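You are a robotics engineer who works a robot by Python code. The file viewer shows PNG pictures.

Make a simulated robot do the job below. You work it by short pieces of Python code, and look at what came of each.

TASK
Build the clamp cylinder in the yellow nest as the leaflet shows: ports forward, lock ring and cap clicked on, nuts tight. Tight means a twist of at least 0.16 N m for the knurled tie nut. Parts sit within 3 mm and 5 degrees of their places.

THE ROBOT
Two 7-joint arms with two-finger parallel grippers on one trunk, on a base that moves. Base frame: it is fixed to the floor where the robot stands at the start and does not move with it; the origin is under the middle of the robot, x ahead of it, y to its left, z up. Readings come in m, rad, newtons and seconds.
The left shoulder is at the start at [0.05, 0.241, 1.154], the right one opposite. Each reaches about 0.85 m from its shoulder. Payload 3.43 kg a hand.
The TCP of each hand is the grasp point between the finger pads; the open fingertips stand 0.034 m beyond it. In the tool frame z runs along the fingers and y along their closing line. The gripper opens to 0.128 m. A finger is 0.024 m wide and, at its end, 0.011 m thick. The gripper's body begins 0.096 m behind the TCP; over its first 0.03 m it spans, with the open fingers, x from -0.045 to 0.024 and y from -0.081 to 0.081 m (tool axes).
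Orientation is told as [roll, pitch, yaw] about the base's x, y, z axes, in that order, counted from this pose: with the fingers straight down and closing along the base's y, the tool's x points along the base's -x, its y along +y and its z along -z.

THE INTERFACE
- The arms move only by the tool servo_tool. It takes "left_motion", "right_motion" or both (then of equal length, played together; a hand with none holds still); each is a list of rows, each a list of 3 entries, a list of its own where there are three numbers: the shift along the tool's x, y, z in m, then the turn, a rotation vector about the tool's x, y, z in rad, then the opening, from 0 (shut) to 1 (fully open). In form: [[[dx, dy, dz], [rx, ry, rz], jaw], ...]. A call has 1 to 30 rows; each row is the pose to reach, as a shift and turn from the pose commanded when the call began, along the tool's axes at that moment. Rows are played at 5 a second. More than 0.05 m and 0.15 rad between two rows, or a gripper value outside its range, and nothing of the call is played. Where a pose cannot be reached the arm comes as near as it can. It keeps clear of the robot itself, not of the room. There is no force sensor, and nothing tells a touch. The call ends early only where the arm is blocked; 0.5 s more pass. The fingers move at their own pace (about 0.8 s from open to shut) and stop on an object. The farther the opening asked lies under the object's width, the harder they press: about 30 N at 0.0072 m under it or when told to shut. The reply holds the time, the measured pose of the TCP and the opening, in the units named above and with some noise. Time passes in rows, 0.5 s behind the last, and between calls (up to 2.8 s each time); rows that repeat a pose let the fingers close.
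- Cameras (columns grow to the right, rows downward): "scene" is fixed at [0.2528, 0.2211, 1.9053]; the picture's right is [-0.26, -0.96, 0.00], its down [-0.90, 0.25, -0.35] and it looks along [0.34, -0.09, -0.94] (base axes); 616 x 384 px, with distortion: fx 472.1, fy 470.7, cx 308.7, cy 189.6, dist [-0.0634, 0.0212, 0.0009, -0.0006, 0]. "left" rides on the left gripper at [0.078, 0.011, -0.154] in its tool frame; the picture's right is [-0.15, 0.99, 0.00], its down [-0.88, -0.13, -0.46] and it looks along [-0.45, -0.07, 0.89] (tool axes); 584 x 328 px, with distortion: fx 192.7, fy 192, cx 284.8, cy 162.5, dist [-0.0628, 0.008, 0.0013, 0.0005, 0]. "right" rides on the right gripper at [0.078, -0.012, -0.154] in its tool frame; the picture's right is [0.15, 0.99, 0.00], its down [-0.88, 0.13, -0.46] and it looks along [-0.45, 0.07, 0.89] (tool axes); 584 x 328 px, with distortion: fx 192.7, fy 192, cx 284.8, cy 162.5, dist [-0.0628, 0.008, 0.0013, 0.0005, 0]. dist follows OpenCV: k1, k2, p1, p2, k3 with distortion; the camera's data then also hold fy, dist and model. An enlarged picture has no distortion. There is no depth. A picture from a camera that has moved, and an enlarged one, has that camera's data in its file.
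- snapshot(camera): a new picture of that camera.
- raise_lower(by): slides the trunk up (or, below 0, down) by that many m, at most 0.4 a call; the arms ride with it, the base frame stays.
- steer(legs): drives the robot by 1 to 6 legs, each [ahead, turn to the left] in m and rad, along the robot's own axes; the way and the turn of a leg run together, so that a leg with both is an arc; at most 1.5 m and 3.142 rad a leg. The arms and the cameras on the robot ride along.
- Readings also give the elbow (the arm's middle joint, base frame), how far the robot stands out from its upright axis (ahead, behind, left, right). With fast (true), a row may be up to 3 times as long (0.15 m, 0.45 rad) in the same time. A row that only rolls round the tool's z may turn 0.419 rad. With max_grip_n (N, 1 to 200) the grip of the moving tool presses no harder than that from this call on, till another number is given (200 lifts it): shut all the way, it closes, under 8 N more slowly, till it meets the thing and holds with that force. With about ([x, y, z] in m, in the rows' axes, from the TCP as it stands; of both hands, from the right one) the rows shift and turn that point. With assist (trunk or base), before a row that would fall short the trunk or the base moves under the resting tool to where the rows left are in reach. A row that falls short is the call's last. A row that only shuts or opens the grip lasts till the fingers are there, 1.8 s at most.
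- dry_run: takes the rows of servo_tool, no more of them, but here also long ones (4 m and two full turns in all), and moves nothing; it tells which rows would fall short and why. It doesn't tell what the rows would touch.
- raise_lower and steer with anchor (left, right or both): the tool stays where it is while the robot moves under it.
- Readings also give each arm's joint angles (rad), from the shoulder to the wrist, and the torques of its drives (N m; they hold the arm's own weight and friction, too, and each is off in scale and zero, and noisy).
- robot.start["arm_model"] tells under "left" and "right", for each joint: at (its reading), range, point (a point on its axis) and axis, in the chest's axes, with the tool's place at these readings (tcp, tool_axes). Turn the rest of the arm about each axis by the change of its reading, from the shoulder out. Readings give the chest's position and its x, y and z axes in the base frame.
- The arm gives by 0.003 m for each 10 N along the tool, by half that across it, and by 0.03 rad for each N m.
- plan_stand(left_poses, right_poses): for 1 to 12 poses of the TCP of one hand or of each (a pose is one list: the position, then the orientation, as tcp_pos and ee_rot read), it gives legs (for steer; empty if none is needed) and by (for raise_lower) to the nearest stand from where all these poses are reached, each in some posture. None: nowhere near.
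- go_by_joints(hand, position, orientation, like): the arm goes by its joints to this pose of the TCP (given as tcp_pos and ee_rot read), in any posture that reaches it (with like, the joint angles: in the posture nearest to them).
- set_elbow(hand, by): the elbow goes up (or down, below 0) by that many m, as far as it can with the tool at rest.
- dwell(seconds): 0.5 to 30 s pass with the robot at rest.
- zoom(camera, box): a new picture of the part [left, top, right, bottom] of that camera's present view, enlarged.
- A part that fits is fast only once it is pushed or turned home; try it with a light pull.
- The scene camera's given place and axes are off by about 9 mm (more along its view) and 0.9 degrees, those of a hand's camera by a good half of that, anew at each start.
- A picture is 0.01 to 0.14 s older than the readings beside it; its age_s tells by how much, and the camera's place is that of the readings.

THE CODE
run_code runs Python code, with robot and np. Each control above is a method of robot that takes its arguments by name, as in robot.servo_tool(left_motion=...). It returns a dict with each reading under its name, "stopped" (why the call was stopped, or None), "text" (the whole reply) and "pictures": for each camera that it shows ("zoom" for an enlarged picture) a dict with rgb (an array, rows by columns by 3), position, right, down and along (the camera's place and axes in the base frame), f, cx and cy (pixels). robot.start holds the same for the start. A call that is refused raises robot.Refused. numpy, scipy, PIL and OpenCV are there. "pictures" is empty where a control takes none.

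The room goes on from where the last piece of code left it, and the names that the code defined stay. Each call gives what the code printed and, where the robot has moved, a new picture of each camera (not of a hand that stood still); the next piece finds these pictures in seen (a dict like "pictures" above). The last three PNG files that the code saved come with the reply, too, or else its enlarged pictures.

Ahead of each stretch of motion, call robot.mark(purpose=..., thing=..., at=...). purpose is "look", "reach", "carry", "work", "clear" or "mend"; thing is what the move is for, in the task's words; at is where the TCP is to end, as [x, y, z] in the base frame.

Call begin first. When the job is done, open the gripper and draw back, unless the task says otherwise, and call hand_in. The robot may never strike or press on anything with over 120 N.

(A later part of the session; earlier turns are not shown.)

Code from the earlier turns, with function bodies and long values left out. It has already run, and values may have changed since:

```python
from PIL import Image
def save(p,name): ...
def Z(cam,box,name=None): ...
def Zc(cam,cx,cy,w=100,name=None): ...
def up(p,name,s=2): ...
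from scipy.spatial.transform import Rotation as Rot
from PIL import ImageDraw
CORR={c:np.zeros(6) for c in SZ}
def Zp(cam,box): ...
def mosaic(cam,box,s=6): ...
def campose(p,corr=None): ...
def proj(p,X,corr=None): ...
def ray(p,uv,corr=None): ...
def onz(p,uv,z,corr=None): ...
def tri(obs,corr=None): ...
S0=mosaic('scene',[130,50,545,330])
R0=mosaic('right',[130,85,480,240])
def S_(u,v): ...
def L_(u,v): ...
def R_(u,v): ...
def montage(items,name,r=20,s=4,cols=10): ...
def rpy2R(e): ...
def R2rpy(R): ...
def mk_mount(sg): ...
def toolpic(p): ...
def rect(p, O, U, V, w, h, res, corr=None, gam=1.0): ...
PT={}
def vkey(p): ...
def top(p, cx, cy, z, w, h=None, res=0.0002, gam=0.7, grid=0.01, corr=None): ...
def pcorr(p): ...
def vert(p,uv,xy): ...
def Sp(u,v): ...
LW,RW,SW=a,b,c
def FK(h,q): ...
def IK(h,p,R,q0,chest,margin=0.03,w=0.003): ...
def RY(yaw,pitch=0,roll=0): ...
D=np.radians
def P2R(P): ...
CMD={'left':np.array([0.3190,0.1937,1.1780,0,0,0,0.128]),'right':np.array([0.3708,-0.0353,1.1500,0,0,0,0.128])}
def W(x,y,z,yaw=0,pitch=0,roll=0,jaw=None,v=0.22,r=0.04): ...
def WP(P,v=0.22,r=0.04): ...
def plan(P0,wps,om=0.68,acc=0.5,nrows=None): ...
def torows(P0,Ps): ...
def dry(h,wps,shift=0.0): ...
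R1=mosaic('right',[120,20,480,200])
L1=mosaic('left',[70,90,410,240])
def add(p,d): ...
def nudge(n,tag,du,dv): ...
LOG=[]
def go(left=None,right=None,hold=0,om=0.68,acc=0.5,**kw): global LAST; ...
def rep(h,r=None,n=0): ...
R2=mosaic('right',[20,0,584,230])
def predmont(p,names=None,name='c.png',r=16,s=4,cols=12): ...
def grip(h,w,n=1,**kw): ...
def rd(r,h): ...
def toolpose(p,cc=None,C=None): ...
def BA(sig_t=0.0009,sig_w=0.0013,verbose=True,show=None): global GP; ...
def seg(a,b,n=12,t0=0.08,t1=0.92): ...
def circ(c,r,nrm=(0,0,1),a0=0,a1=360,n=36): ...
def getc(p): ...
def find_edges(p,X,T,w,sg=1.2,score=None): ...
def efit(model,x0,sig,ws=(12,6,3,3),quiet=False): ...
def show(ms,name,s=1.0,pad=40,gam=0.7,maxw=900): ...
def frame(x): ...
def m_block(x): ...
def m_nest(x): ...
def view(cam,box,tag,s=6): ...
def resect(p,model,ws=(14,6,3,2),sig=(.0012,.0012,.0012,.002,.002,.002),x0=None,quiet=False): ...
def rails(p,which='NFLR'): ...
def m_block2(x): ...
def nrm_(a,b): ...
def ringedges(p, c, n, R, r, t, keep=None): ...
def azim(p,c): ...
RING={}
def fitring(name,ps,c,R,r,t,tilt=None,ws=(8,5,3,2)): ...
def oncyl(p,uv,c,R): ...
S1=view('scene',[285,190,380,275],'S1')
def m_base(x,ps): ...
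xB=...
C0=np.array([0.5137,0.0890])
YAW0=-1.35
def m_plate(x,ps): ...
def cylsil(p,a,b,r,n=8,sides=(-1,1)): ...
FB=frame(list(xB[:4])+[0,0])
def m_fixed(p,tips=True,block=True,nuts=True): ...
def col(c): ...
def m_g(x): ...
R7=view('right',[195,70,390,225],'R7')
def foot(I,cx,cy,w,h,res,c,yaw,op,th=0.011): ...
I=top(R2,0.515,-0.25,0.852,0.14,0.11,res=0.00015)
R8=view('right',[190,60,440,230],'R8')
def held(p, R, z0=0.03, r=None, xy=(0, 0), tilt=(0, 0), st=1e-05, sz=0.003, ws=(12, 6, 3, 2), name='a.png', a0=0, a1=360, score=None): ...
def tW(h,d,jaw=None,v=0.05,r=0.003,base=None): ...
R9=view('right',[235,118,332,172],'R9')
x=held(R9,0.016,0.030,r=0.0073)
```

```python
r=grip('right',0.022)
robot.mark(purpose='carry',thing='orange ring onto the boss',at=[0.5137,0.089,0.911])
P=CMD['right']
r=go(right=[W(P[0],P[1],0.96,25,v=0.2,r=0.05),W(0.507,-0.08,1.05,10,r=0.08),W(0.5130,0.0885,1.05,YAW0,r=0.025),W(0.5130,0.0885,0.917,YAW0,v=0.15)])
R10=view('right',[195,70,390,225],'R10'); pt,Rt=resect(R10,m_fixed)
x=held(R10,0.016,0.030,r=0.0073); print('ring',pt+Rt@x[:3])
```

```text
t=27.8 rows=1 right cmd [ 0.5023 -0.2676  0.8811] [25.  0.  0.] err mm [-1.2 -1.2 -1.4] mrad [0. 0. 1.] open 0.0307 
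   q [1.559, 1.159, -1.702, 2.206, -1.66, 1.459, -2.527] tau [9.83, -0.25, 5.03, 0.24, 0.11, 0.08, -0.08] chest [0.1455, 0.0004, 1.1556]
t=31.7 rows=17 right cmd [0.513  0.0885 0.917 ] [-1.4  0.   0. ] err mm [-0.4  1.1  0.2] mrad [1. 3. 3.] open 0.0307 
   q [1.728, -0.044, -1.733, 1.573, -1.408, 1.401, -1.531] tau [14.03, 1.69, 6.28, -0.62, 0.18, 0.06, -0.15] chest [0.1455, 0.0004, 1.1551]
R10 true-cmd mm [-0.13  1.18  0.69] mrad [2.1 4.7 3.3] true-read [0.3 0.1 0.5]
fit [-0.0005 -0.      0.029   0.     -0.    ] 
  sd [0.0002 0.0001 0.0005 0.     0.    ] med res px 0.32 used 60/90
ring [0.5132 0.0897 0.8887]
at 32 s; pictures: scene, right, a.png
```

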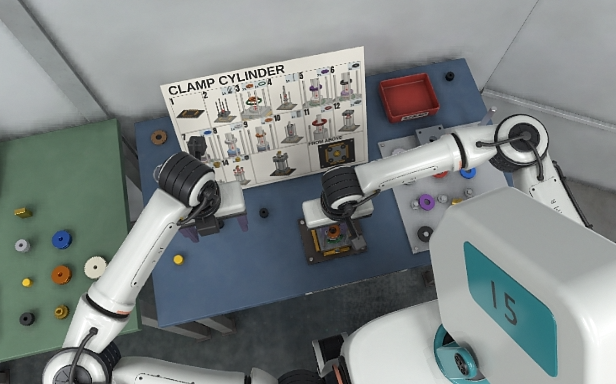

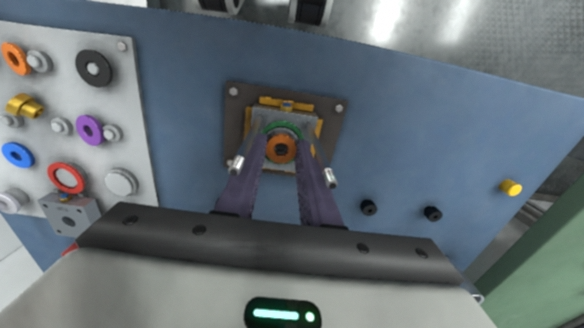

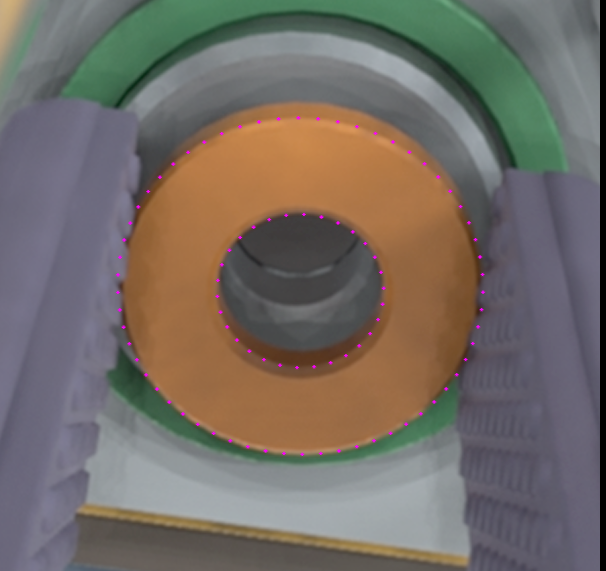

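```python
def m_ring(p,c,n,R,r,t,ch=0.0005,chi=None,c0=None,n0=None,K=1):
    # visible edges of a chamfered ring; c = centre of the top face, n = its normal (toward the camera's side)
    chi=chi or ch; c=np.array(c); n=np.array(n); n=n/np.linalg.norm(n); c0=c if c0 is None else np.array(c0); n0=n if n0 is None else np.array(n0)
    d=campose(p,getc(p))[0]-c0; u=np.array([1.,0,0])-n0*n0[0]; u/=np.linalg.norm(u); v=np.cross(n0,u); az=np.degrees(np.arctan2(d@v,d@u))
    return [(p,circ(c-n*ch,R,n,az+95,az+265,n=24)),            # far outer silhouette
            (p,circ(c-n*(t-ch),R,n,az-60,az+60,n=20)),          # near outer silhouette (bottom)
            (p,circ(c-n*chi,r,n,az-70,az+70,n=12)),             # near inner edge
            (p,circ(c-n*(t-chi),r,n,az+130,az+230,n=10)),       # far inner bottom edge
            (p,circ(c,r+chi,n,n=16)),
            (p,circ(c-n*ch,R,n,az-60,az+60,n=12))]
def tp(p):
    q=toolpic(p); q['corr']=CORR; return q
q9=tp(R9); q10=tp(R10)
mod=lambda x:m_ring(q9,x[:3],(0,0,-1),0.016,x[3],x[4],x[5],x[6],c0=(0,0,0.03))
xo=efit(mod,[-0.0002,-0.0008,0.0295,0.0073,0.005,0.0005,0.0007],[.002,.002,.002,.0005,.001,.0002,.0003],ws=(4,3,2))
mod2=lambda x:m_ring(q10,x[:3],-nrm_(x[3],x[4]),0.016,*xo[3:7],c0=(0,0,0.03),n0=(0,0,-1))
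x=efit(mod2,[-0.0005,0,0.0295,0,0],[.002,.002,.001,.1,.1],ws=(8,5,3,2)); print(np.degrees(x[3:]),pt+Rt@x[:3])
show(mod(xo)+mod2(x),'a.png',s=3,pad=20,maxw=700)
L8=view('left',[375,75,450,135],'L8'); Image.fromarray(L8['rgb']).resize((L8['rgb'].shape[1]*2,L8['rgb'].shape[0]*2),Image.LANCZOS).save('b.png')
```

```text
fit [-0.0003 -0.0007  0.0294  0.0074  0.0048  0.0005  0.0008] 
  sd [0.0002 0.0001 0.0006 0.0001 0.0004 0.0002 0.0002] med res px 0.09 used 66/94
fit [-0.0006 -0.      0.029   0.0088 -0.0142] 
  sd [0.0003 0.0001 0.0007 0.0208 0.0178] med res px 0.28 used 57/94
[ 0.5052 -0.815 ] [0.5134 0.0897 0.8887]
at 32 s; pictures: a.png, b.png
```

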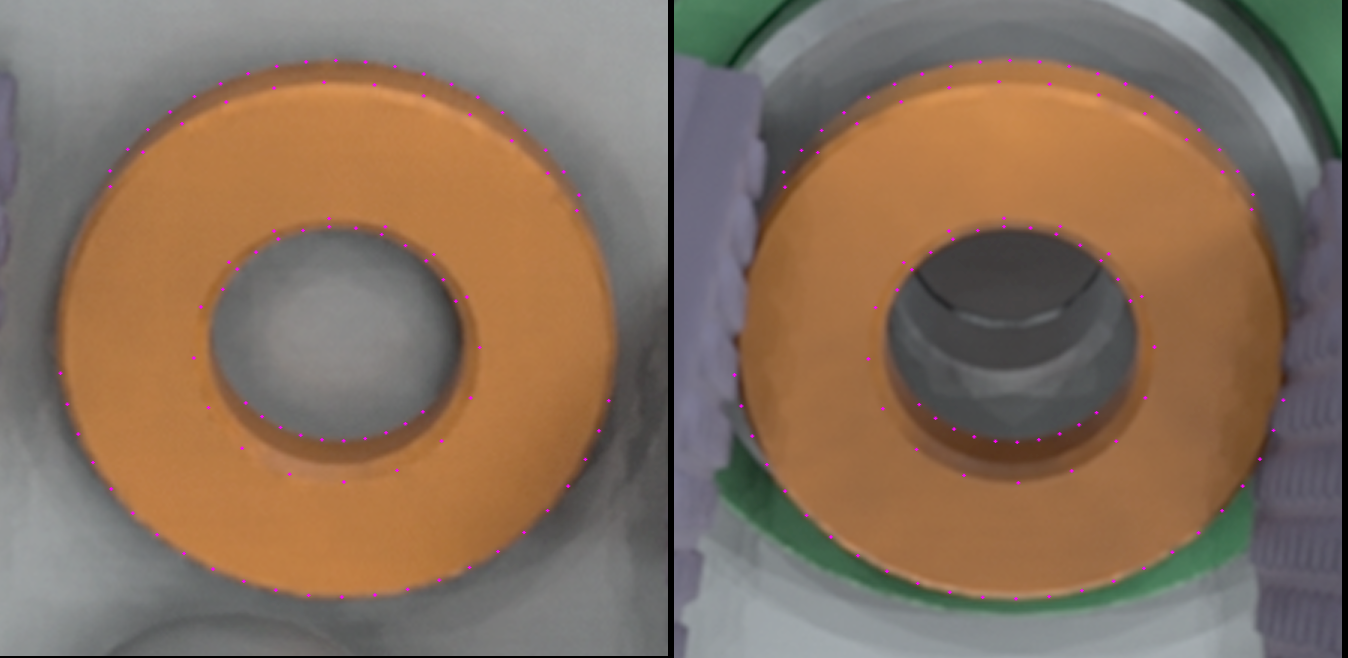

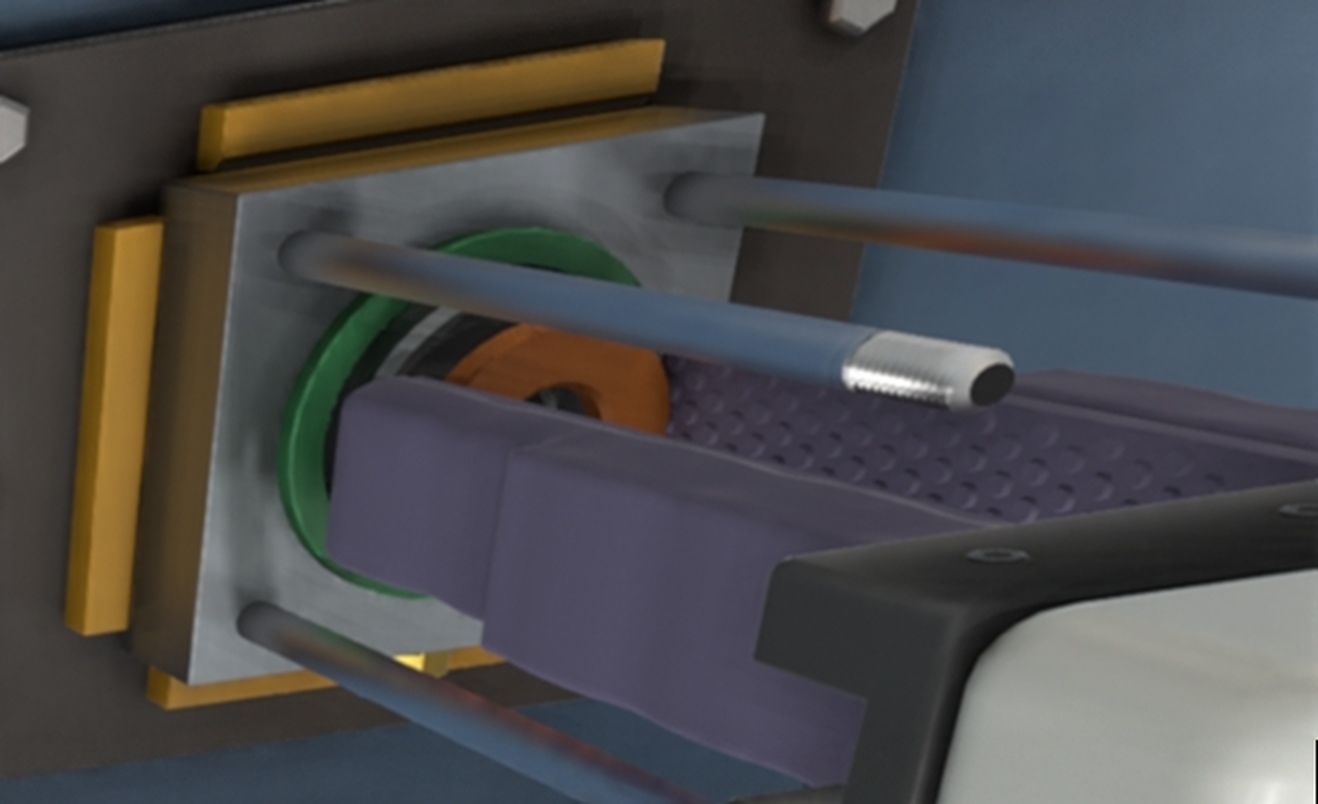

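```python
r=go(right=[W(0.5133,0.0878,0.914,YAW0,v=0.03,r=0.001),W(0.5133,0.0878,0.9100,YAW0,v=0.02)])
R11=view('right',[195,70,390,225],'R11'); pt,Rt=resect(R11,m_fixed)
q=tp(R11); mod2=lambda x:m_ring(q,x[:3],(0,0,-1),0.016,*xo[3:7],c0=(0,0,0.03))
x=efit(mod2,[-0.0005,0,0.0293],[.002,.002,.0005],ws=(8,5,3,2)); print(pt+Rt@x[:3])
show(mod2(x)+[(q,circ(Rt.T@(np.array([*C0,0.8752])-pt),0.0197))],'a.png',s=2.5,pad=30,maxw=700)
```

```text
t=32.4 rows=2 right cmd [0.5133 0.0878 0.91  ] [-1.4  0.   0. ] err mm [ 0.4 -0.3  1.1] mrad [1. 3. 3.] open 0.0307 
   q [1.717, -0.04, -1.744, 1.574, -1.419, 1.393, -1.531] tau [12.99, 0.54, 5.51, -0.93, 0.01, -0.01, -0.07] chest [0.1454, 0.0003, 1.1551]
R11 true-cmd mm [0.36 0.03 1.12] mrad [1.8 5.2 2.4] true-read [-0.   0.3  0. ]
fit [-0.0007 -0.      0.0291] 
  sd [0.0002 0.0001 0.0004] med res px 0.17 used 49/94
[0.5142 0.0879 0.882 ]
at 32 s; pictures: scene, right, a.png
```

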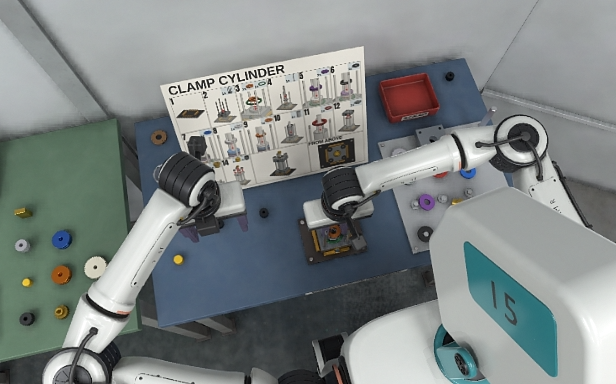

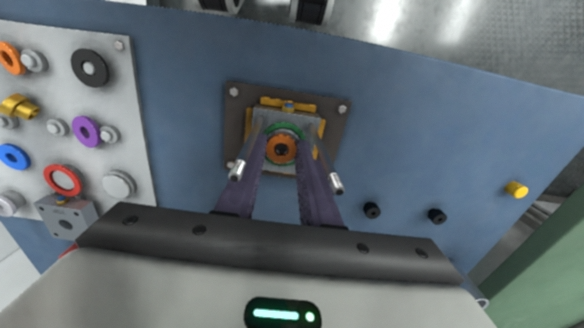

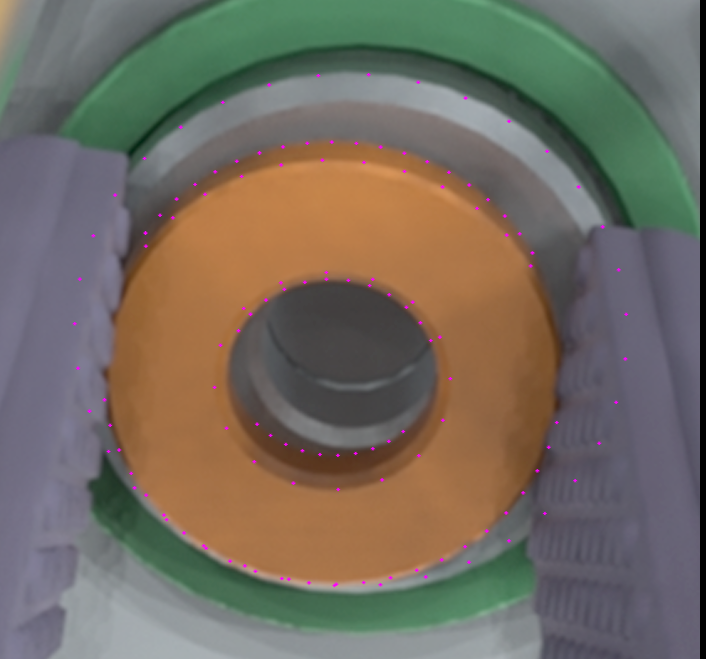

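```python
r=go(right=[W(0.5130,0.0886,0.9099,YAW0,v=0.02)])
def ringpos(h,dims,tag,z0=0.0293,box=None,R=None,name='a.png',sz=0.0005,x0=(0,0),extra=None):
    p=view(h,box or [195,70,390,225],tag); pt,Rt=resect(p,m_fixed); q=tp(p)
    mod2=lambda x:m_ring(q,x[:3],(0,0,-1),*dims,c0=(0,0,z0))
    x=efit(mod2,[x0[0],x0[1],z0],[.002,.002,sz],ws=(8,5,3,2)); X=pt+Rt@x[:3]; print('ring top',X,'off mm',np.round(1e3*(X[:2]-C0),2))
    if name: show(mod2(x),name,s=2,pad=60,maxw=600)
    return p,x,X
DO=(0.016,0.0074,0.0048,0.0005,0.0008)
R12,x,X=ringpos('right',DO,'R12',x0=(-0.0006,0))
```

```text
t=32.9 rows=1 right cmd [0.513  0.0886 0.9099] [-1.4  0.   0. ] err mm [ 0.7 -0.1  1.7] mrad [-1.  1.  3.] open 0.0307 
   q [1.717, -0.045, -1.744, 1.573, -1.419, 1.393, -1.529] tau [12.05, 0.92, 5.27, -1.2, 0.21, -0.3, -0.09] chest [0.1454, 0.0003, 1.1551]
R12 true-cmd mm [0.33 0.25 1.18] mrad [0.5 3.9 2.9] true-read [-0.4  0.4 -0.5]
fit [-0.0007  0.      0.0293] 
  sd [0.0002 0.0001 0.0004] med res px 0.26 used 49/94
ring top [0.5139 0.0889 0.8818] off mm [ 0.23 -0.14]
at 33 s; pictures: scene, a.png
```

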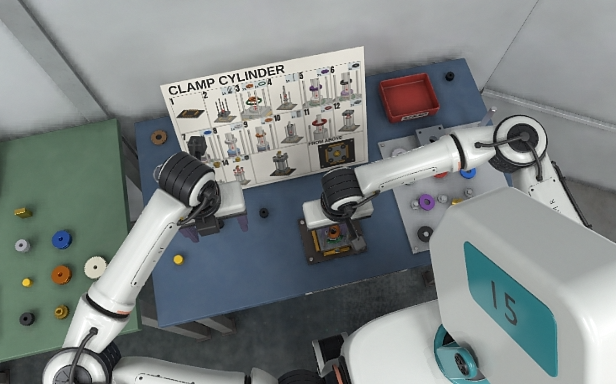

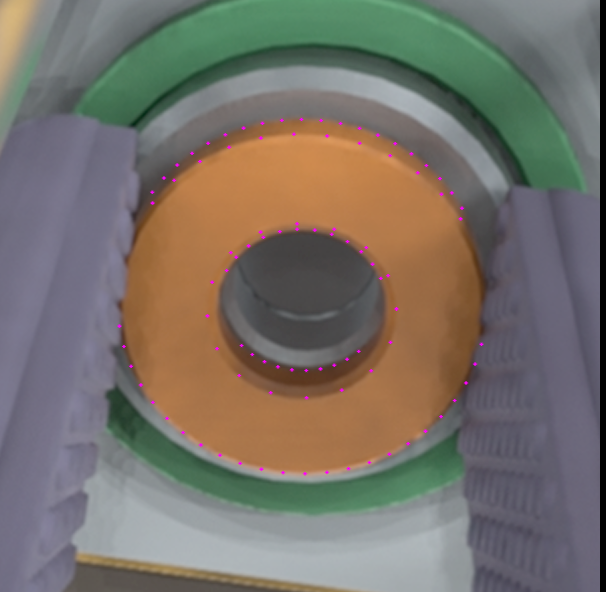

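```python
def m_pist(x,ps=None):
    M=[]; c=np.array([x[0],x[1],0]); n=nrm_(x[7],x[8]); base=np.array([x[0],x[1],x[4]])
    for p in ps or (R2,S0,L1,R1):
        M+=cylsil(p,base+n*0.03,base+n*(x[3]-x[4]-0.004),x[2],n=12)
        az=azim(p,[0.666,-0.32,0.86])
        M.append((p,circ(base+n*(x[3]-x[4]),x[2]-0.0015,n,az+100,az+260,n=12)))
        M.append((p,circ(base-n*0.0005,x[5],n,az-130,az+130,n=30)))
        M.append((p,circ(base-n*(x[6]-0.0005),x[5],n,az-45,az+45,n=10)))
    return M
xp=efit(m_pist,[0.6657,-0.3197,0.007,0.9993,0.865,0.0195,0.005,0,0],[.002,.002,.0005,.002,.004,.001,.002,.003,.003],ws=(12,8,5,3,2))
show(m_pist(xp),'a.png',s=1.5,pad=70,maxw=600)
show([(R2,circ([xp[0],xp[1],xp[4]],0.0195,n=4))],'b.png',s=3,pad=70,maxw=700)
```

```text
fit [ 0.6652 -0.3203  0.0069  0.9998  0.8678  0.0198  0.0055 -0.0001  0.0005] 
  sd [0.0002 0.0003 0.0001 0.0002 0.0004 0.0001 0.0002 0.0022 0.0018] med res px 0.38 used 197/304
at 33 s; pictures: b.png
```

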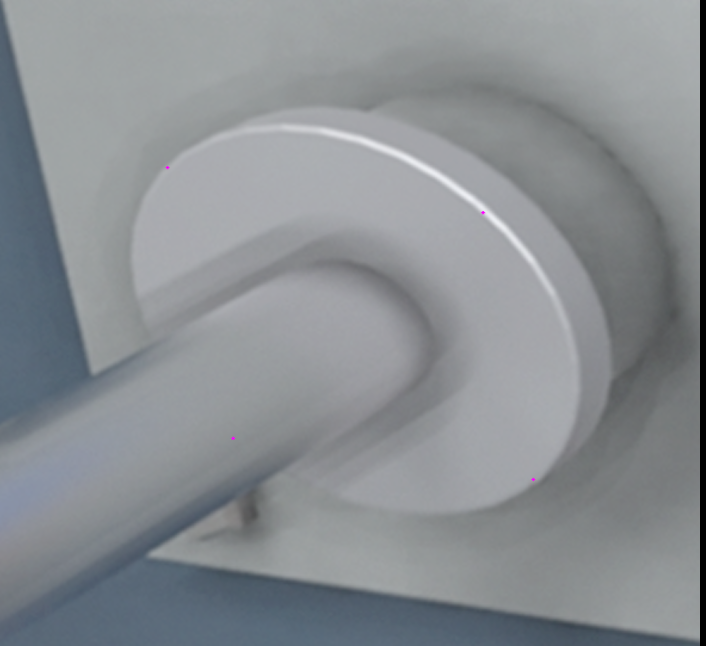

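```python
def plane(p,a,b):
    o,d=ray(p,a); _,e=ray(p,b); n=np.cross(d,e); n/=np.linalg.norm(n); return n,n@o
n1,d1=plane(RW,(0,277),(420,512)); n2,d2=plane(SW,(1245,245),(1596,335)); n3,d3=plane(LW,(0,508),(420,622))
for x_ in(0.2,0.5,0.8):
    A=np.array([n1,n2,n3]); s=np.linalg.lstsq(A[:,1:],np.array([d1,d2,d3])-A[:,0]*x_,rcond=None); print(x_,s[0],s[1])
print(onz(SW,(1310,440),0.0),onz(SW,(1560,560),0.0))
print(dry('right',[W(0.513,0.0886,1.05,YAW0),W(0.6652,-0.3203,1.05,-10),W(0.6652,-0.3203,0.975,-10),W(0.6652,-0.3203,1.03,-10),W(0.55,-0.05,1.14,-3),W(0.513,0.0886,1.14,YAW0),W(0.513,0.0886,0.995,YAW0)]))
print([l[1]['right_elbow'] for l in LOG[-8:]])
```

```text
0.2 [-1.7426  0.5785] [0.0002]
0.5 [-1.2476  0.5839] [0.0001]
0.8 [-0.7525  0.5893] [0.]
[ 0.8129 -0.8762  0.    ] [ 0.5009 -1.2008 -0.    ]
every row is in reach
[[0.5003, -0.2045, 1.1938], [0.5032, -0.205, 1.1911], [0.3326, -0.5183, 1.157], [0.3364, -0.5149, 1.1527], [0.3364, -0.5149, 1.1527], [0.499, -0.2098, 1.1997], [0.4977, -0.2087, 1.1979], [0.4996, -0.2091, 1.197]]
at 33 s; pictures: scene
```

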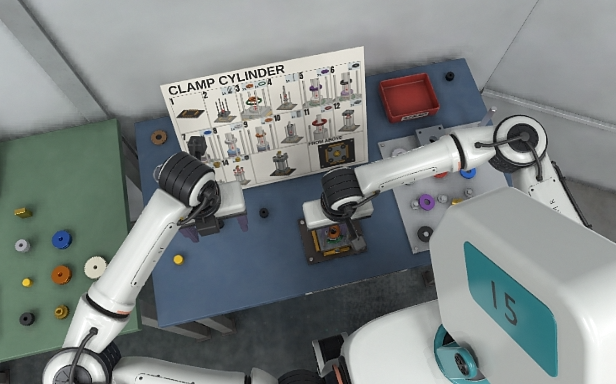

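```python
robot.mark(purpose='clear',thing='orange ring',at=[0.513,0.0886,1.05])
r=grip('right',0.040)
robot.mark(purpose='reach',thing='piston rod',at=[0.6652,-0.3203,0.975])
r=go(right=[W(0.5130,0.0886,1.065,YAW0,r=0.035),W(0.6650,-0.3200,1.065,-10,jaw=0.036,r=0.025),W(0.6650,-0.3200,0.975,-10,jaw=0.030,v=0.15)])
R13=view('right',[230,100,335,245],'R13'); pt,Rt=resect(R13,None); q=tp(R13)
def m_pt(x,q,top=True):
    n=-nrm_(x[3],x[4]); b=np.array(x[:3]); 
    M=cylsil(q,b+n*0.01,b+n*0.128,0.00695,n=24)+[(q,circ(b-n*0.0005,0.0198,n,n=48))]
    if top: M.append((q,circ(b+n*0.132,x[5],n,n=24)))
    return M
xpt=efit(lambda x:m_pt(x,q),[0,0,0.107,0,0,0.0055],[.002,.002,.001,.01,.01,.0005],ws=(16,10,5,3,2)); print(pt+Rt@xpt[:3])
show(m_pt(xpt,q),'a.png',s=1.5,pad=60)
```

```text
t=33.7 rows=1 right cmd [0.513  0.0886 0.9099] [-1.4  0.   0. ] err mm [ 0.1 -0.1  0. ] mrad [-1.  3.  3.] open 0.0395 
   q [1.716, -0.049, -1.745, 1.569, -1.421, 1.393, -1.531] tau [13.83, 0.72, 6.34, -1.49, 0.13, -0.11, -0.02] chest [0.1454, 0.0003, 1.1551]
t=37.8 rows=18 right cmd [ 0.665 -0.32   0.975] [-10.   0.   0.] err mm [-1.6 -0.5  1.8] mrad [3. 2. 4.] open 0.0307 
   q [1.751, 0.883, -1.651, 1.464, -1.459, 1.641, -2.388] tau [14.36, -1.2, 6.5, -0.21, 0.03, -0.04, 0.01] chest [0.1433, -0.0002, 1.1535]
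R13 true-cmd mm [-0.99 -0.21  1.12] mrad [3.7 1.5 3.4] true-read [ 0.6  0.3 -0.7]
fit [-0.0018 -0.      0.1074  0.0038 -0.0028  0.0053] 
  sd [0.0002 0.0001 0.0007 0.001  0.0023 0.0001] med res px 0.21 used 73/120
[ 0.6656 -0.3201  0.8687]
at 38 s; pictures: scene, right, a.png
```

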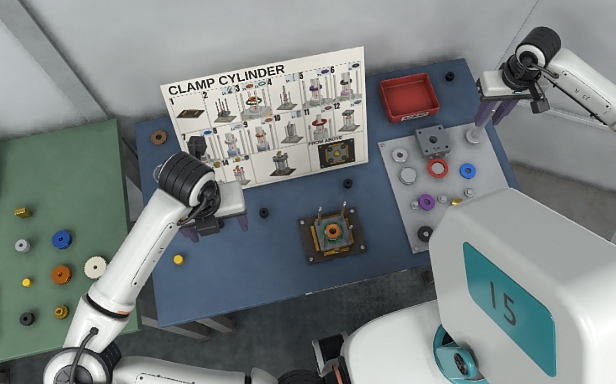

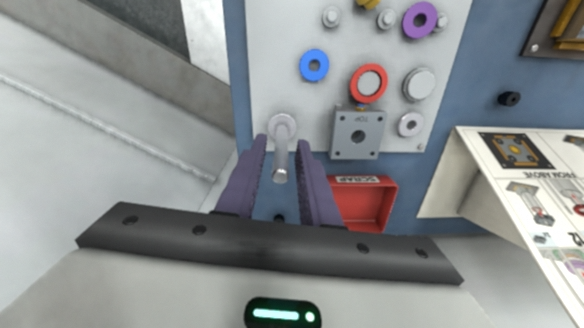

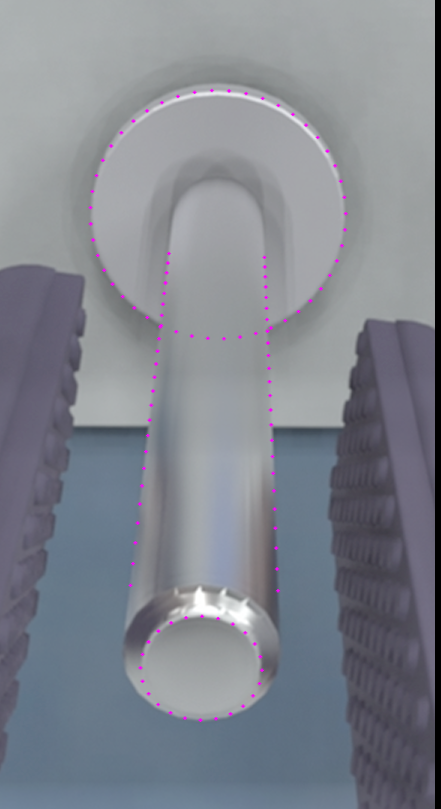

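```python
L9=view('left',[355,55,500,160],'L9'); resect(L9,m_fixed); S2=view('scene',[285,190,380,275],'S2')
mod=lambda x:m_ring(L9,x[:3],(0,0,1),*DO,c0=(*C0,0.882))+m_ring(S2,x[:3],(0,0,1),*DO,c0=(*C0,0.882))
x=efit(mod,[*C0,0.882],[.001,.001,.001],ws=(5,3,2)); M=mod(x)
mod=lambda x:[m for p in (L9,S2) for m in m_ring(p,x[:3],(0,0,1),0.0254,0.0202,x[3],0.0004,c0=(*C0,0.872))[:2]]
x=efit(mod,[*C0,0.8718,0.0036],[.001,.001,.001,.001],ws=(5,3,2)); show(M+mod(x),'a.png',s=2.5,pad=30,maxw=500)
R13b=view('right',[255,0,460,235],'R13b')
def m_tray(p):
    a,b,c=PT['tcNR'],PT['tcNL'],PT['tcFL']; d=a+c-b
    return [(p,seg(u,v,30,0.02,0.98)) for u,v in((a,b),(b,c),(c,d),(d,a))]
def m_known(p,names):
    return [m for n in names for m in [(p,circ(RING[n][:3],RING[n][3],nrm_(*RING[n][6:8]),n=36))]]
resect(R13b,lambda p:m_tray(p)+m_known(p,['red','purple']))
M=[]
mod=lambda x:[m for p in (R2,R1,L1,R13b) for m in m_ring(p,x[:3],(0,0,1),x[3],x[4],x[5],x[6],x[7],c0=(0.585,-0.275,0.852))]
xbl=efit(mod,[0.5855,-0.2765,0.852,0.0198,0.0073,0.006,0.0007,0.0008],[.002,.002,.002,.001,.0005,.001,.0003,.0003],ws=(12,8,5,3,2)); show(mod(xbl),'b.png',s=2,pad=20,maxw=400)
mod=lambda x:[m for p in (R2,R1,R0,S0,R13b) for m in m_ring(p,x[:3],(0,0,1),x[3],x[4],x[5],x[6],x[7],c0=(0.666,-0.127,0.854))]
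xsi=efit(mod,[0.6662,-0.1268,0.854,0.019,0.0072,0.007,0.001,0.001],[.002,.002,.002,.001,.0005,.001,.0005,.0003],ws=(12,8,5,3,2)); show(mod(xsi),'c.png',s=2,pad=20,maxw=350)
```

```text
L9 true-cmd mm [-0.48 -1.62  1.08] mrad [-1.2 -3.4 -1. ] true-read [ 0.2 -0.6  0.9]
fit [0.5139 0.0898 0.8825] 
  sd [0.0001 0.0002 0.0002] med res px 0.31 used 103/188
fit [0.5137 0.0897 0.8722 0.0042] 
  sd [0.0001 0.0002 0.0003 0.0003] med res px 0.16 used 62/88
R13b true-cmd mm [-1.55  0.33  1.29] mrad [3.6 1.6 3.9] true-read [ 0.1  0.8 -0.5]
fit [ 0.5853 -0.2762  0.8524  0.0197  0.0072  0.0052  0.0003  0.0002] 
  sd [0.0001 0.0001 0.0002 0.     0.0001 0.0002 0.0001 0.0001] med res px 0.19 used 229/376
fit [ 0.6659 -0.1263  0.8549  0.019   0.0071  0.0029  0.0014  0.0004] 
  sd [0.0001 0.0001 0.0002 0.0001 0.0002 0.0004 0.0002 0.0002] med res px 0.26 used 290/470
at 38 s; pictures: a.png, b.png, c.png
```

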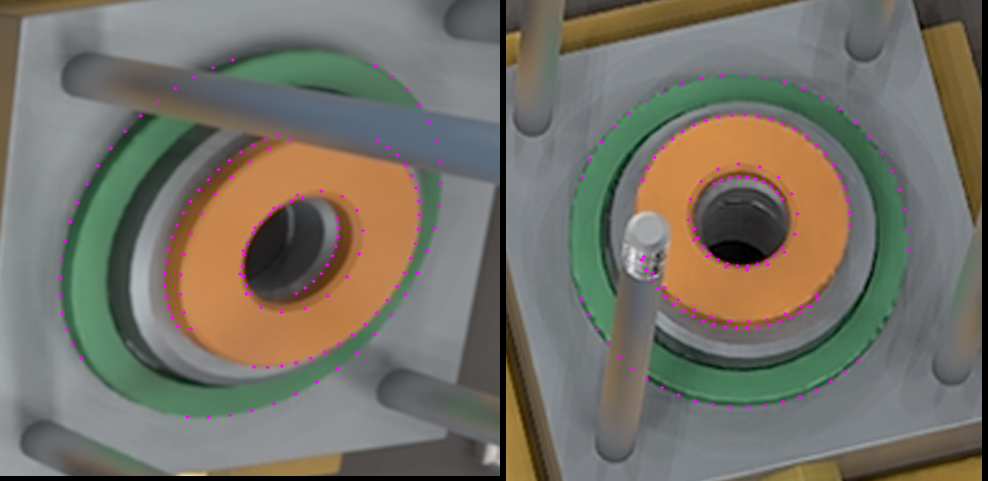

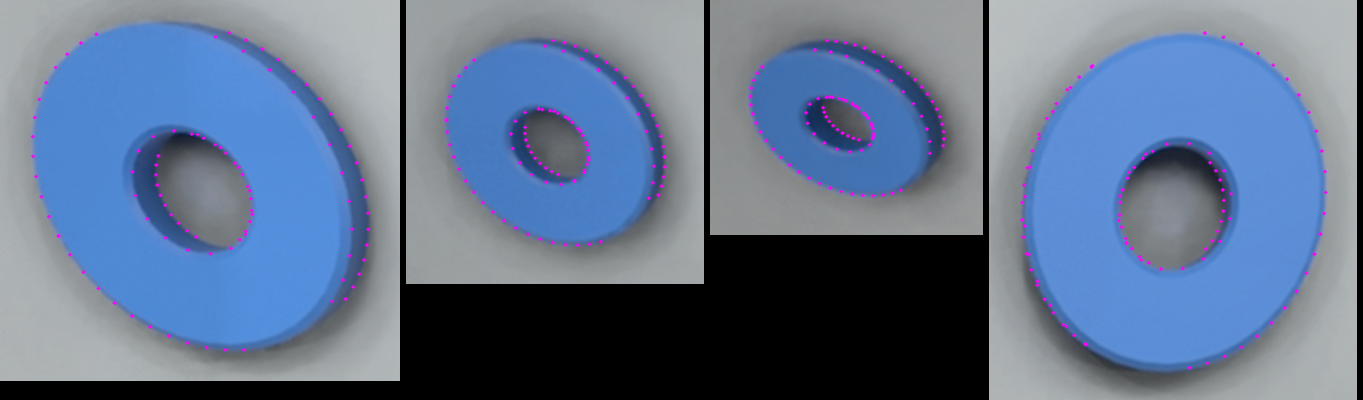

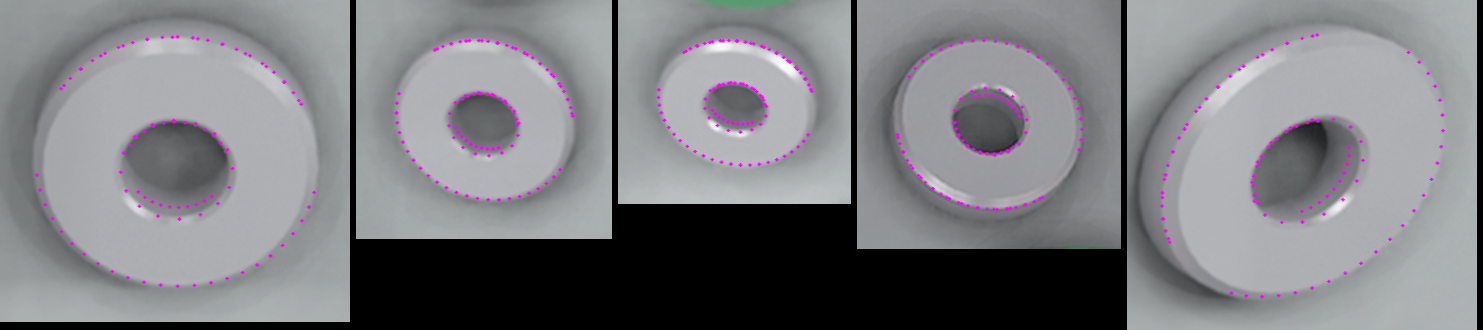

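```python
def refit_base(ps,quiet=False):
    global xB,FB,C0
    def mod(x):
        F=frame([x[0],x[1],0.8679,x[2],0,0]); M=[]; a=0.035
        for p in ps:
            for A,B in(((a,a),(a,-a)),((-a,a),(-a,-a)),((a,a),(-a,a)),((a,-a),(-a,-a))): M.append((p,seg(F(*A,0),F(*B,0),20)))
            for sx in(-1,1):
                for sy in(-1,1): M.append((p,circ(F(sx*0.026,sy*0.026,0.119),0.00195,n=10)))
        return M
    return efit(mod,[xB[0],xB[1],xB[3]],[.001,.001,.01],ws=(5,3,2),quiet=quiet)
print('scene S1,S2:'); refit_base([S1]); refit_base([S2])
r=grip('right',0.004)
robot.mark(purpose='carry',thing='piston rod into the base',at=[0.5137,0.089,0.9955])
r=go(right=[W(0.6650,-0.3200,1.00,-10,v=0.06,r=0.005),W(0.6650,-0.3200,1.07,-10,r=0.05),W(0.56,-0.04,1.15,-4,r=0.06),W(0.5115,0.0885,1.15,YAW0,r=0.02),W(0.5115,0.0885,1.016,YAW0,v=0.12)])
```

```text
scene S1,S2:
fit [ 0.5138  0.0892 -0.0238] 
  sd [0.0001 0.0001 0.0036] med res px 0.16 used 82/120
fit [ 0.5138  0.0893 -0.0236] 
  sd [0.0001 0.0001 0.0036] med res px 0.13 used 74/120
t=38.5 rows=1 right cmd [ 0.665 -0.32   0.975] [-10.   0.   0.] err mm [-1.7 -0.5  1.7] mrad [3. 2. 4.] open 0.0135 
   q [1.749, 0.885, -1.651, 1.466, -1.459, 1.641, -2.388] tau [14.65, -1.42, 6.22, -0.69, 0.11, 0.04, -0.04] chest [0.1434, -0.0002, 1.1535]
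t=43.1 rows=21 right cmd [0.5115 0.0885 1.016 ] [-1.4  0.   0. ] err mm [1.5 1.6 1. ] mrad [-2. -3. -5.] open 0.0135 
   q [1.957, -0.042, -1.66, 1.522, -1.18, 1.494, -1.583] tau [13.55, 3.26, 6.22, -1.81, 0.03, -0.05, -0.02] chest [0.1443, 0.0, 1.1543]
at 43 s; pictures: scene, right
```

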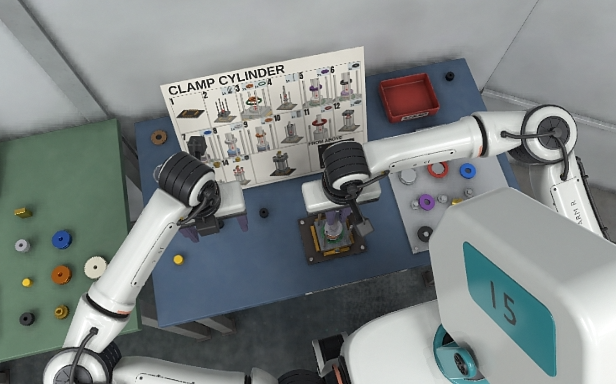

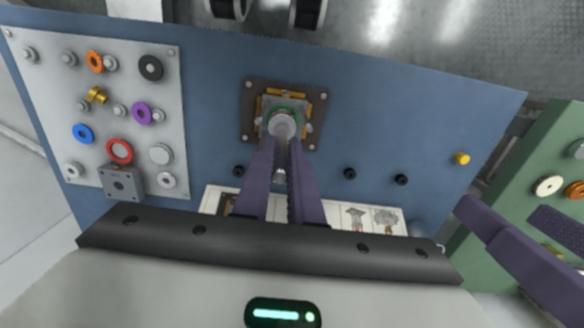

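```python
R14=view('right',[220,65,420,200],'R14'); pt,Rt=resect(R14,m_fixed); q=tp(R14)
xpt=efit(lambda x:m_pt(x,q,True),list(xpt[:5])+[0.0053],[.002,.002,.001,.01,.01,.0001],ws=(8,5,3,2)); print('flange',pt+Rt@xpt[:3],'axis',Rt@-nrm_(xpt[3],xpt[4]))
L10=view('left',[355,55,500,160],'L10'); resect(L10,m_fixed)
def m_pw(x):
    n=nrm_(x[3],x[4]); b=np.array(x[:3]); M=[]
    for p in(R14,L10):
        M+=cylsil(p,b+n*0.01,b+n*0.06,0.00695,n=14)+[(p,circ(b-n*0.0005,0.0198,n,n=48))]
    M.append((R14,circ(b+n*0.132,0.0053,n,n=24)))
    return M
x=efit(m_pw,[*(pt+Rt@xpt[:3]),0,0],[.002,.002,.002,.01,.01],ws=(6,4,3,2))
show(m_pw(x),'a.png',s=2,pad=70,maxw=800)
```

```text
R14 true-cmd mm [0.64 1.49 0.28] mrad [-2.7  0.1 -4.2] true-read [-0.9 -0.1 -0.7]
fit [-0.002  -0.0001  0.1078  0.0018 -0.0006  0.0053] 
  sd [0.0002 0.0001 0.0007 0.0011 0.0024 0.0001] med res px 0.16 used 60/120
flange [0.5142 0.0896 0.9085] axis [-0.0004  0.0045  1.    ]
L10 true-cmd mm [-0.35 -1.45  1.04] mrad [-1.5 -3.1 -1. ] true-read [ 0.2 -0.5  0.9]
fit [ 0.5141  0.0896  0.9087 -0.003  -0.0012] 
  sd [0.0001 0.0001 0.0002 0.0011 0.0014] med res px 0.21 used 97/176
at 43 s; pictures: a.png
```

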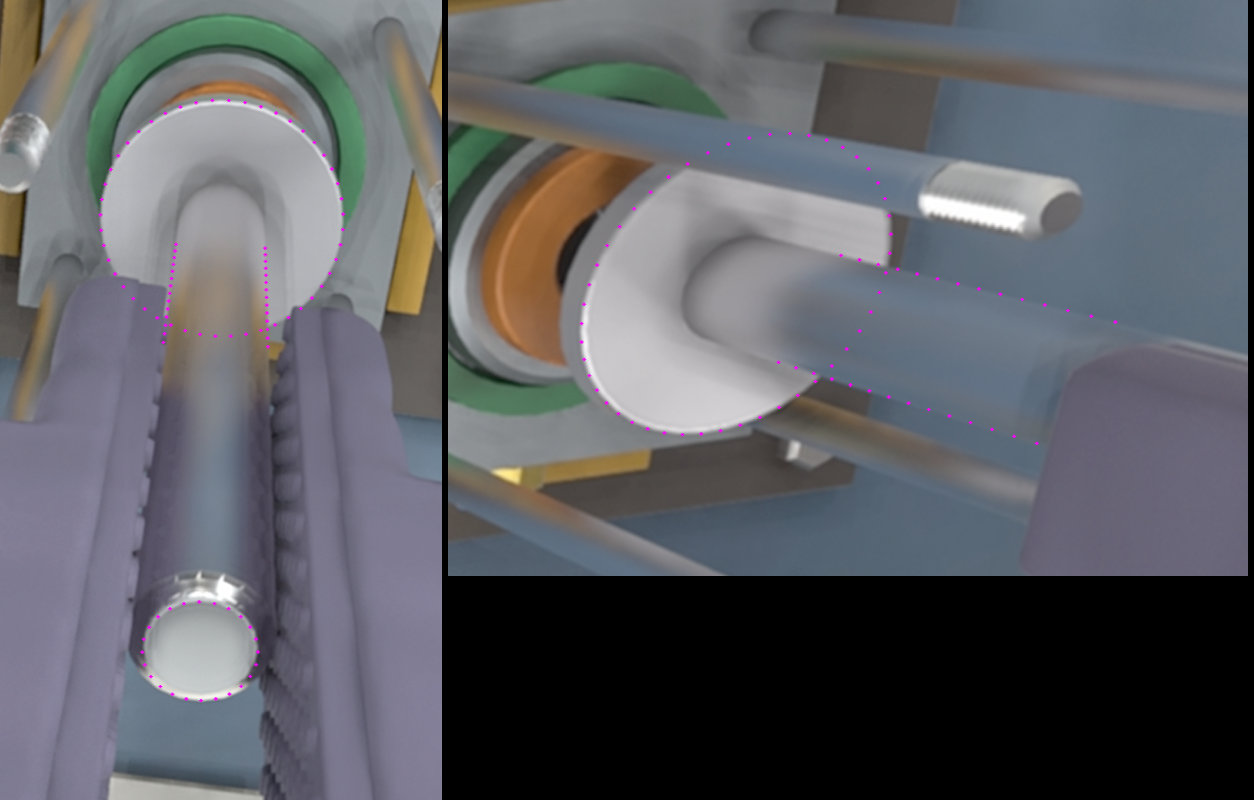

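```python
r=go(right=[W(0.5113,0.0885,1.012,YAW0,v=0.02,r=0.001),W(0.5113,0.0885,0.9948,YAW0,v=0.02)])
R14=view('right',[220,65,420,200],'R15'); pt,Rt=resect(R14,m_fixed); q=tp(R14)
xpt=efit(lambda x:m_pt(x,q,True),list(xpt[:5])+[0.0053],[.002,.002,.003,.01,.01,.0001],ws=(8,5,3,2)); print('flange',pt+Rt@xpt[:3],'axis',Rt@-nrm_(xpt[3],xpt[4]))
L10=view('left',[355,55,500,160],'L11'); resect(L10,m_fixed)
x=efit(m_pw,[*(pt+Rt@xpt[:3]),0,0],[.002,.002,.002,.01,.01],ws=(6,4,3,2))
show(m_pw(x),'a.png',s=2,pad=70,maxw=800)
```

```text
t=44.5 rows=6 right cmd [0.5113 0.0885 0.9948] [-1.4  0.   0. ] err mm [0.6 0.8 1.5] mrad [-0. -2. -7.] open 0.0135 
   q [1.925, -0.038, -1.686, 1.546, -1.211, 1.457, -1.569] tau [12.67, 2.75, 5.6, -1.88, -0.1, 0.17, -0.09] chest [0.1441, 0.0, 1.1544]
R15 true-cmd mm [0.57 0.43 1.56] mrad [-0.7  0.8 -5.1] true-read [-0.  -0.4  0.1]
fit [-0.0021 -0.0001  0.1079  0.0013 -0.0008  0.0053] 
  sd [0.0002 0.0001 0.0008 0.001  0.0025 0.0001] med res px 0.16 used 67/120
flange [0.5138 0.0887 0.8884] axis [-0.      0.0021  1.    ]
L11 true-cmd mm [-0.49 -1.38  1.11] mrad [-1.7 -3.5 -1. ] true-read [ 0.2 -0.4  0.9]
fit [ 0.5138  0.0887  0.8887 -0.0007 -0.0034] 
  sd [0.0001 0.0001 0.0002 0.0009 0.0015] med res px 0.18 used 96/176
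at 45 s; pictures: scene, right, a.png
```

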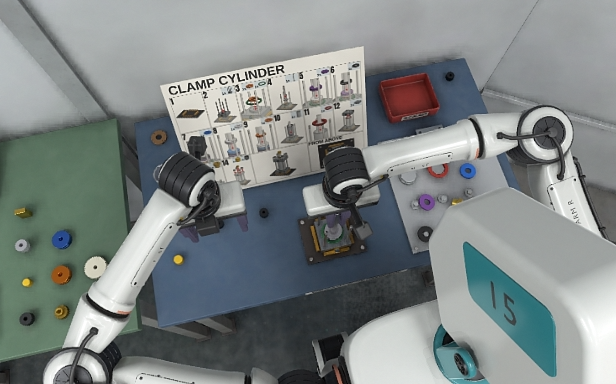

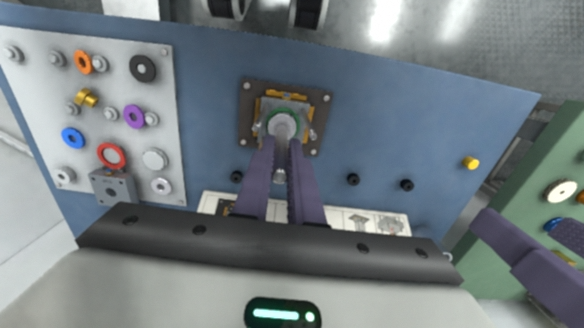

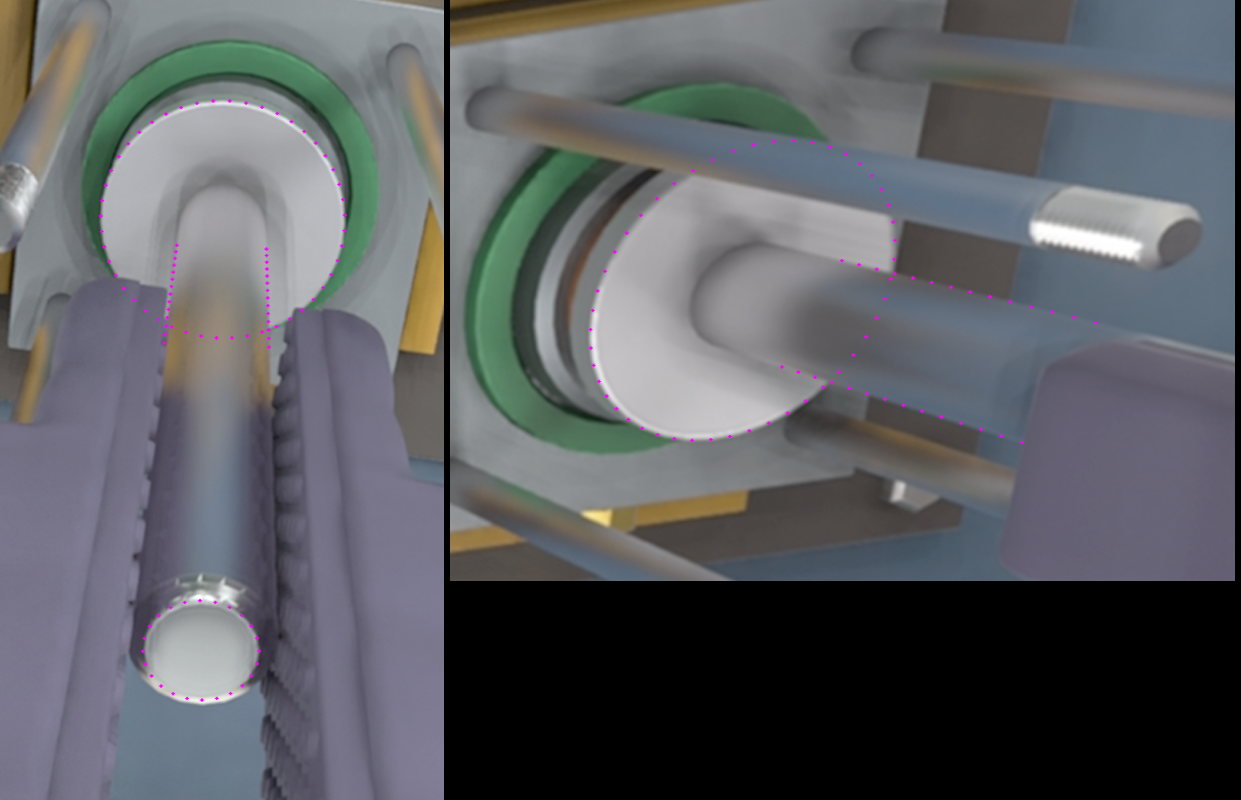

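```python
robot.mark(purpose='clear',thing='piston rod',at=[0.5113,0.0885,1.075])
r=grip('right',0.030)
g=RING['purple']; n=nrm_(g[6],g[7]); yawP=np.degrees(np.arctan2(n[1],n[0])); tiltP=np.degrees(np.arccos(n[2])); print(n,yawP,tiltP)
G=g[:3]+n*(0.0005-0.006+0.0337)   # TCP with the fingertips flush with the ring's underside
H=G+n*0.016; H2=G+n*0.08
robot.mark(purpose='reach',thing='purple ring',at=list(G))
wp=[W(0.5113,0.0885,1.085,YAW0,r=0.02),W(0.52,-0.03,1.07,-45,4,jaw=0.045,r=0.06),W(*H2,yawP,tiltP,jaw=0.05,r=0.04),W(*H,yawP,tiltP,jaw=0.049,v=0.12)]
r=go(right=wp)
R16=view('right',[200,60,370,200],'R16'); pt,Rt=resect(R16,None); q=tp(R16)
mod=lambda x:m_ring(q,x[:3],-nrm_(x[3],x[4]),0.0197,0.0073,x[5],0.0005,0.0007,c0=(0,0,0.044),n0=(0,0,-1))
x=efit(mod,[0,0,0.0437,0,0,0.006],[.002,.002,.001,.03,.03,.001],ws=(14,8,5,3,2)); print(pt+Rt@x[:3],g[:3]+n*0.0005)
show(mod(x),'a.png',s=2,pad=150,maxw=900)
```

```text
t=45.3 rows=1 right cmd [0.5113 0.0885 0.9948] [-1.4  0.   0. ] err mm [-0.2  0.7  0.6] mrad [ 1. -0.  3.] open 0.0293 
   q [1.923, -0.037, -1.686, 1.548, -1.213, 1.457, -1.578] tau [14.2, 1.9, 5.93, -1.86, 0.13, 0.05, 0.02] chest [0.1442, 0.0, 1.1543]
[-0.0358 -0.1931  0.9805] -100.50236845969862 11.32406614542023
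t=49.4 rows=19 right cmd [ 0.5315 -0.158   0.8983] [-100.5   11.3    0. ] err mm [ 0.4  1.7 -1.2] mrad [-4. -0.  4.] open 0.0496 
   q [1.941, 0.838, -2.089, 2.119, -1.436, 1.054, -0.208] tau [11.85, -1.4, 5.92, -0.63, 0.08, -0.23, -0.02] chest [0.1432, 0.0008, 1.1522]
R16 true-cmd mm [ 0.18  0.81 -0.89] mrad [-3.9 -0.2  4.5] true-read [-0.2 -0.9  0.3]
fit [-0.0009 -0.0001  0.0427  0.0032 -0.0148  0.0059] 
  sd [0.0003 0.0001 0.0007 0.0155 0.0147 0.0004] med res px 0.16 used 57/94
[ 0.5329 -0.15    0.8554] [ 0.5331 -0.1496  0.8555]
at 49 s; pictures: scene, right, a.png
```

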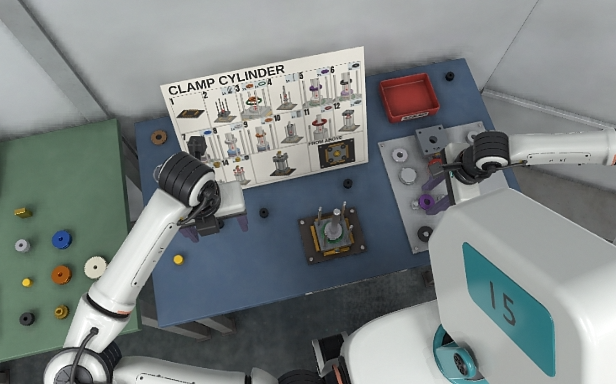

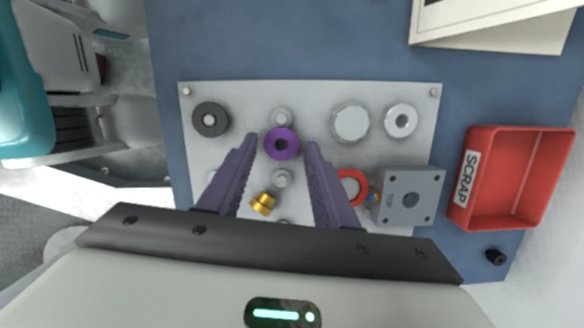

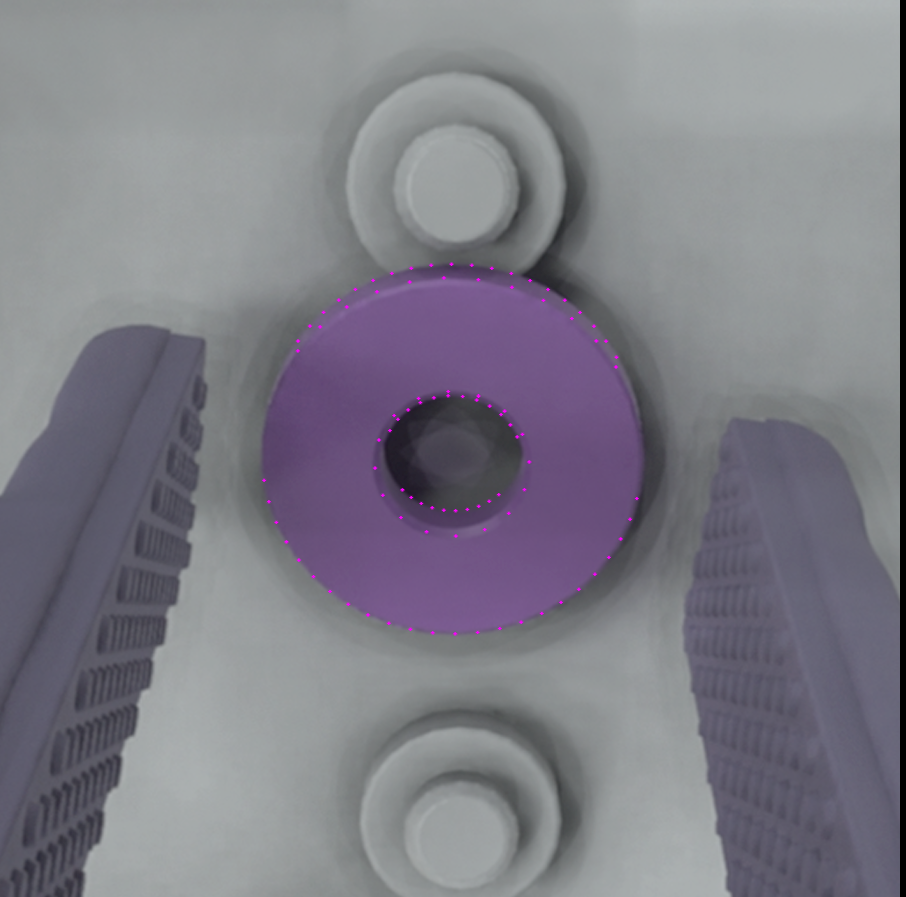

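```python
R16b=view('right',[165,70,520,280],'R16b'); resect(R16b,lambda p:m_tray(p)+m_known(p,['red','purple','black']))
L12=view('left',[355,55,540,160],'L12'); resect(L12,m_fixed); S3=view('scene',[285,180,380,275],'S3')
def m_rod(x,ps,zf=0.8885,lo=0.01,flange=True):
    b=np.array([x[0],x[1],zf]); t=np.array(x[2:5]); n=(t-b)/np.linalg.norm(t-b); M=[]
    for p in ps:
        M+=cylsil(p,b+n*lo,t-n*0.003,0.00695,n=20)+[(p,circ(t,0.0053,n,n=24))]
        if flange: M.append((p,circ(b-n*0.0005,0.0198,n,n=36)))
    return M
xr=efit(lambda x:m_rod(x,[L12,S3]),[*C0,*C0,1.0205],[.001,.001,.002,.002,.001],ws=(8,5,3,2))
show(m_rod(xr,[L12,S3]),'a.png',s=2,pad=30,maxw=900)
```

```text
R16b true-cmd mm [ 0.38  1.03 -2.02] mrad [-4.   1.5  4.3] true-read [-0.  -0.7 -0.8]
L12 true-cmd mm [-0.51 -1.52  1.21] mrad [-1.1 -3.7 -0.7] true-read [ 0.1 -0.5  1. ]
fit [0.514  0.089  0.514  0.0893 1.021 ] 
  sd [0.0001 0.0001 0.0001 0.0002 0.0002] med res px 0.32 used 120/200
at 49 s; pictures: a.png
```

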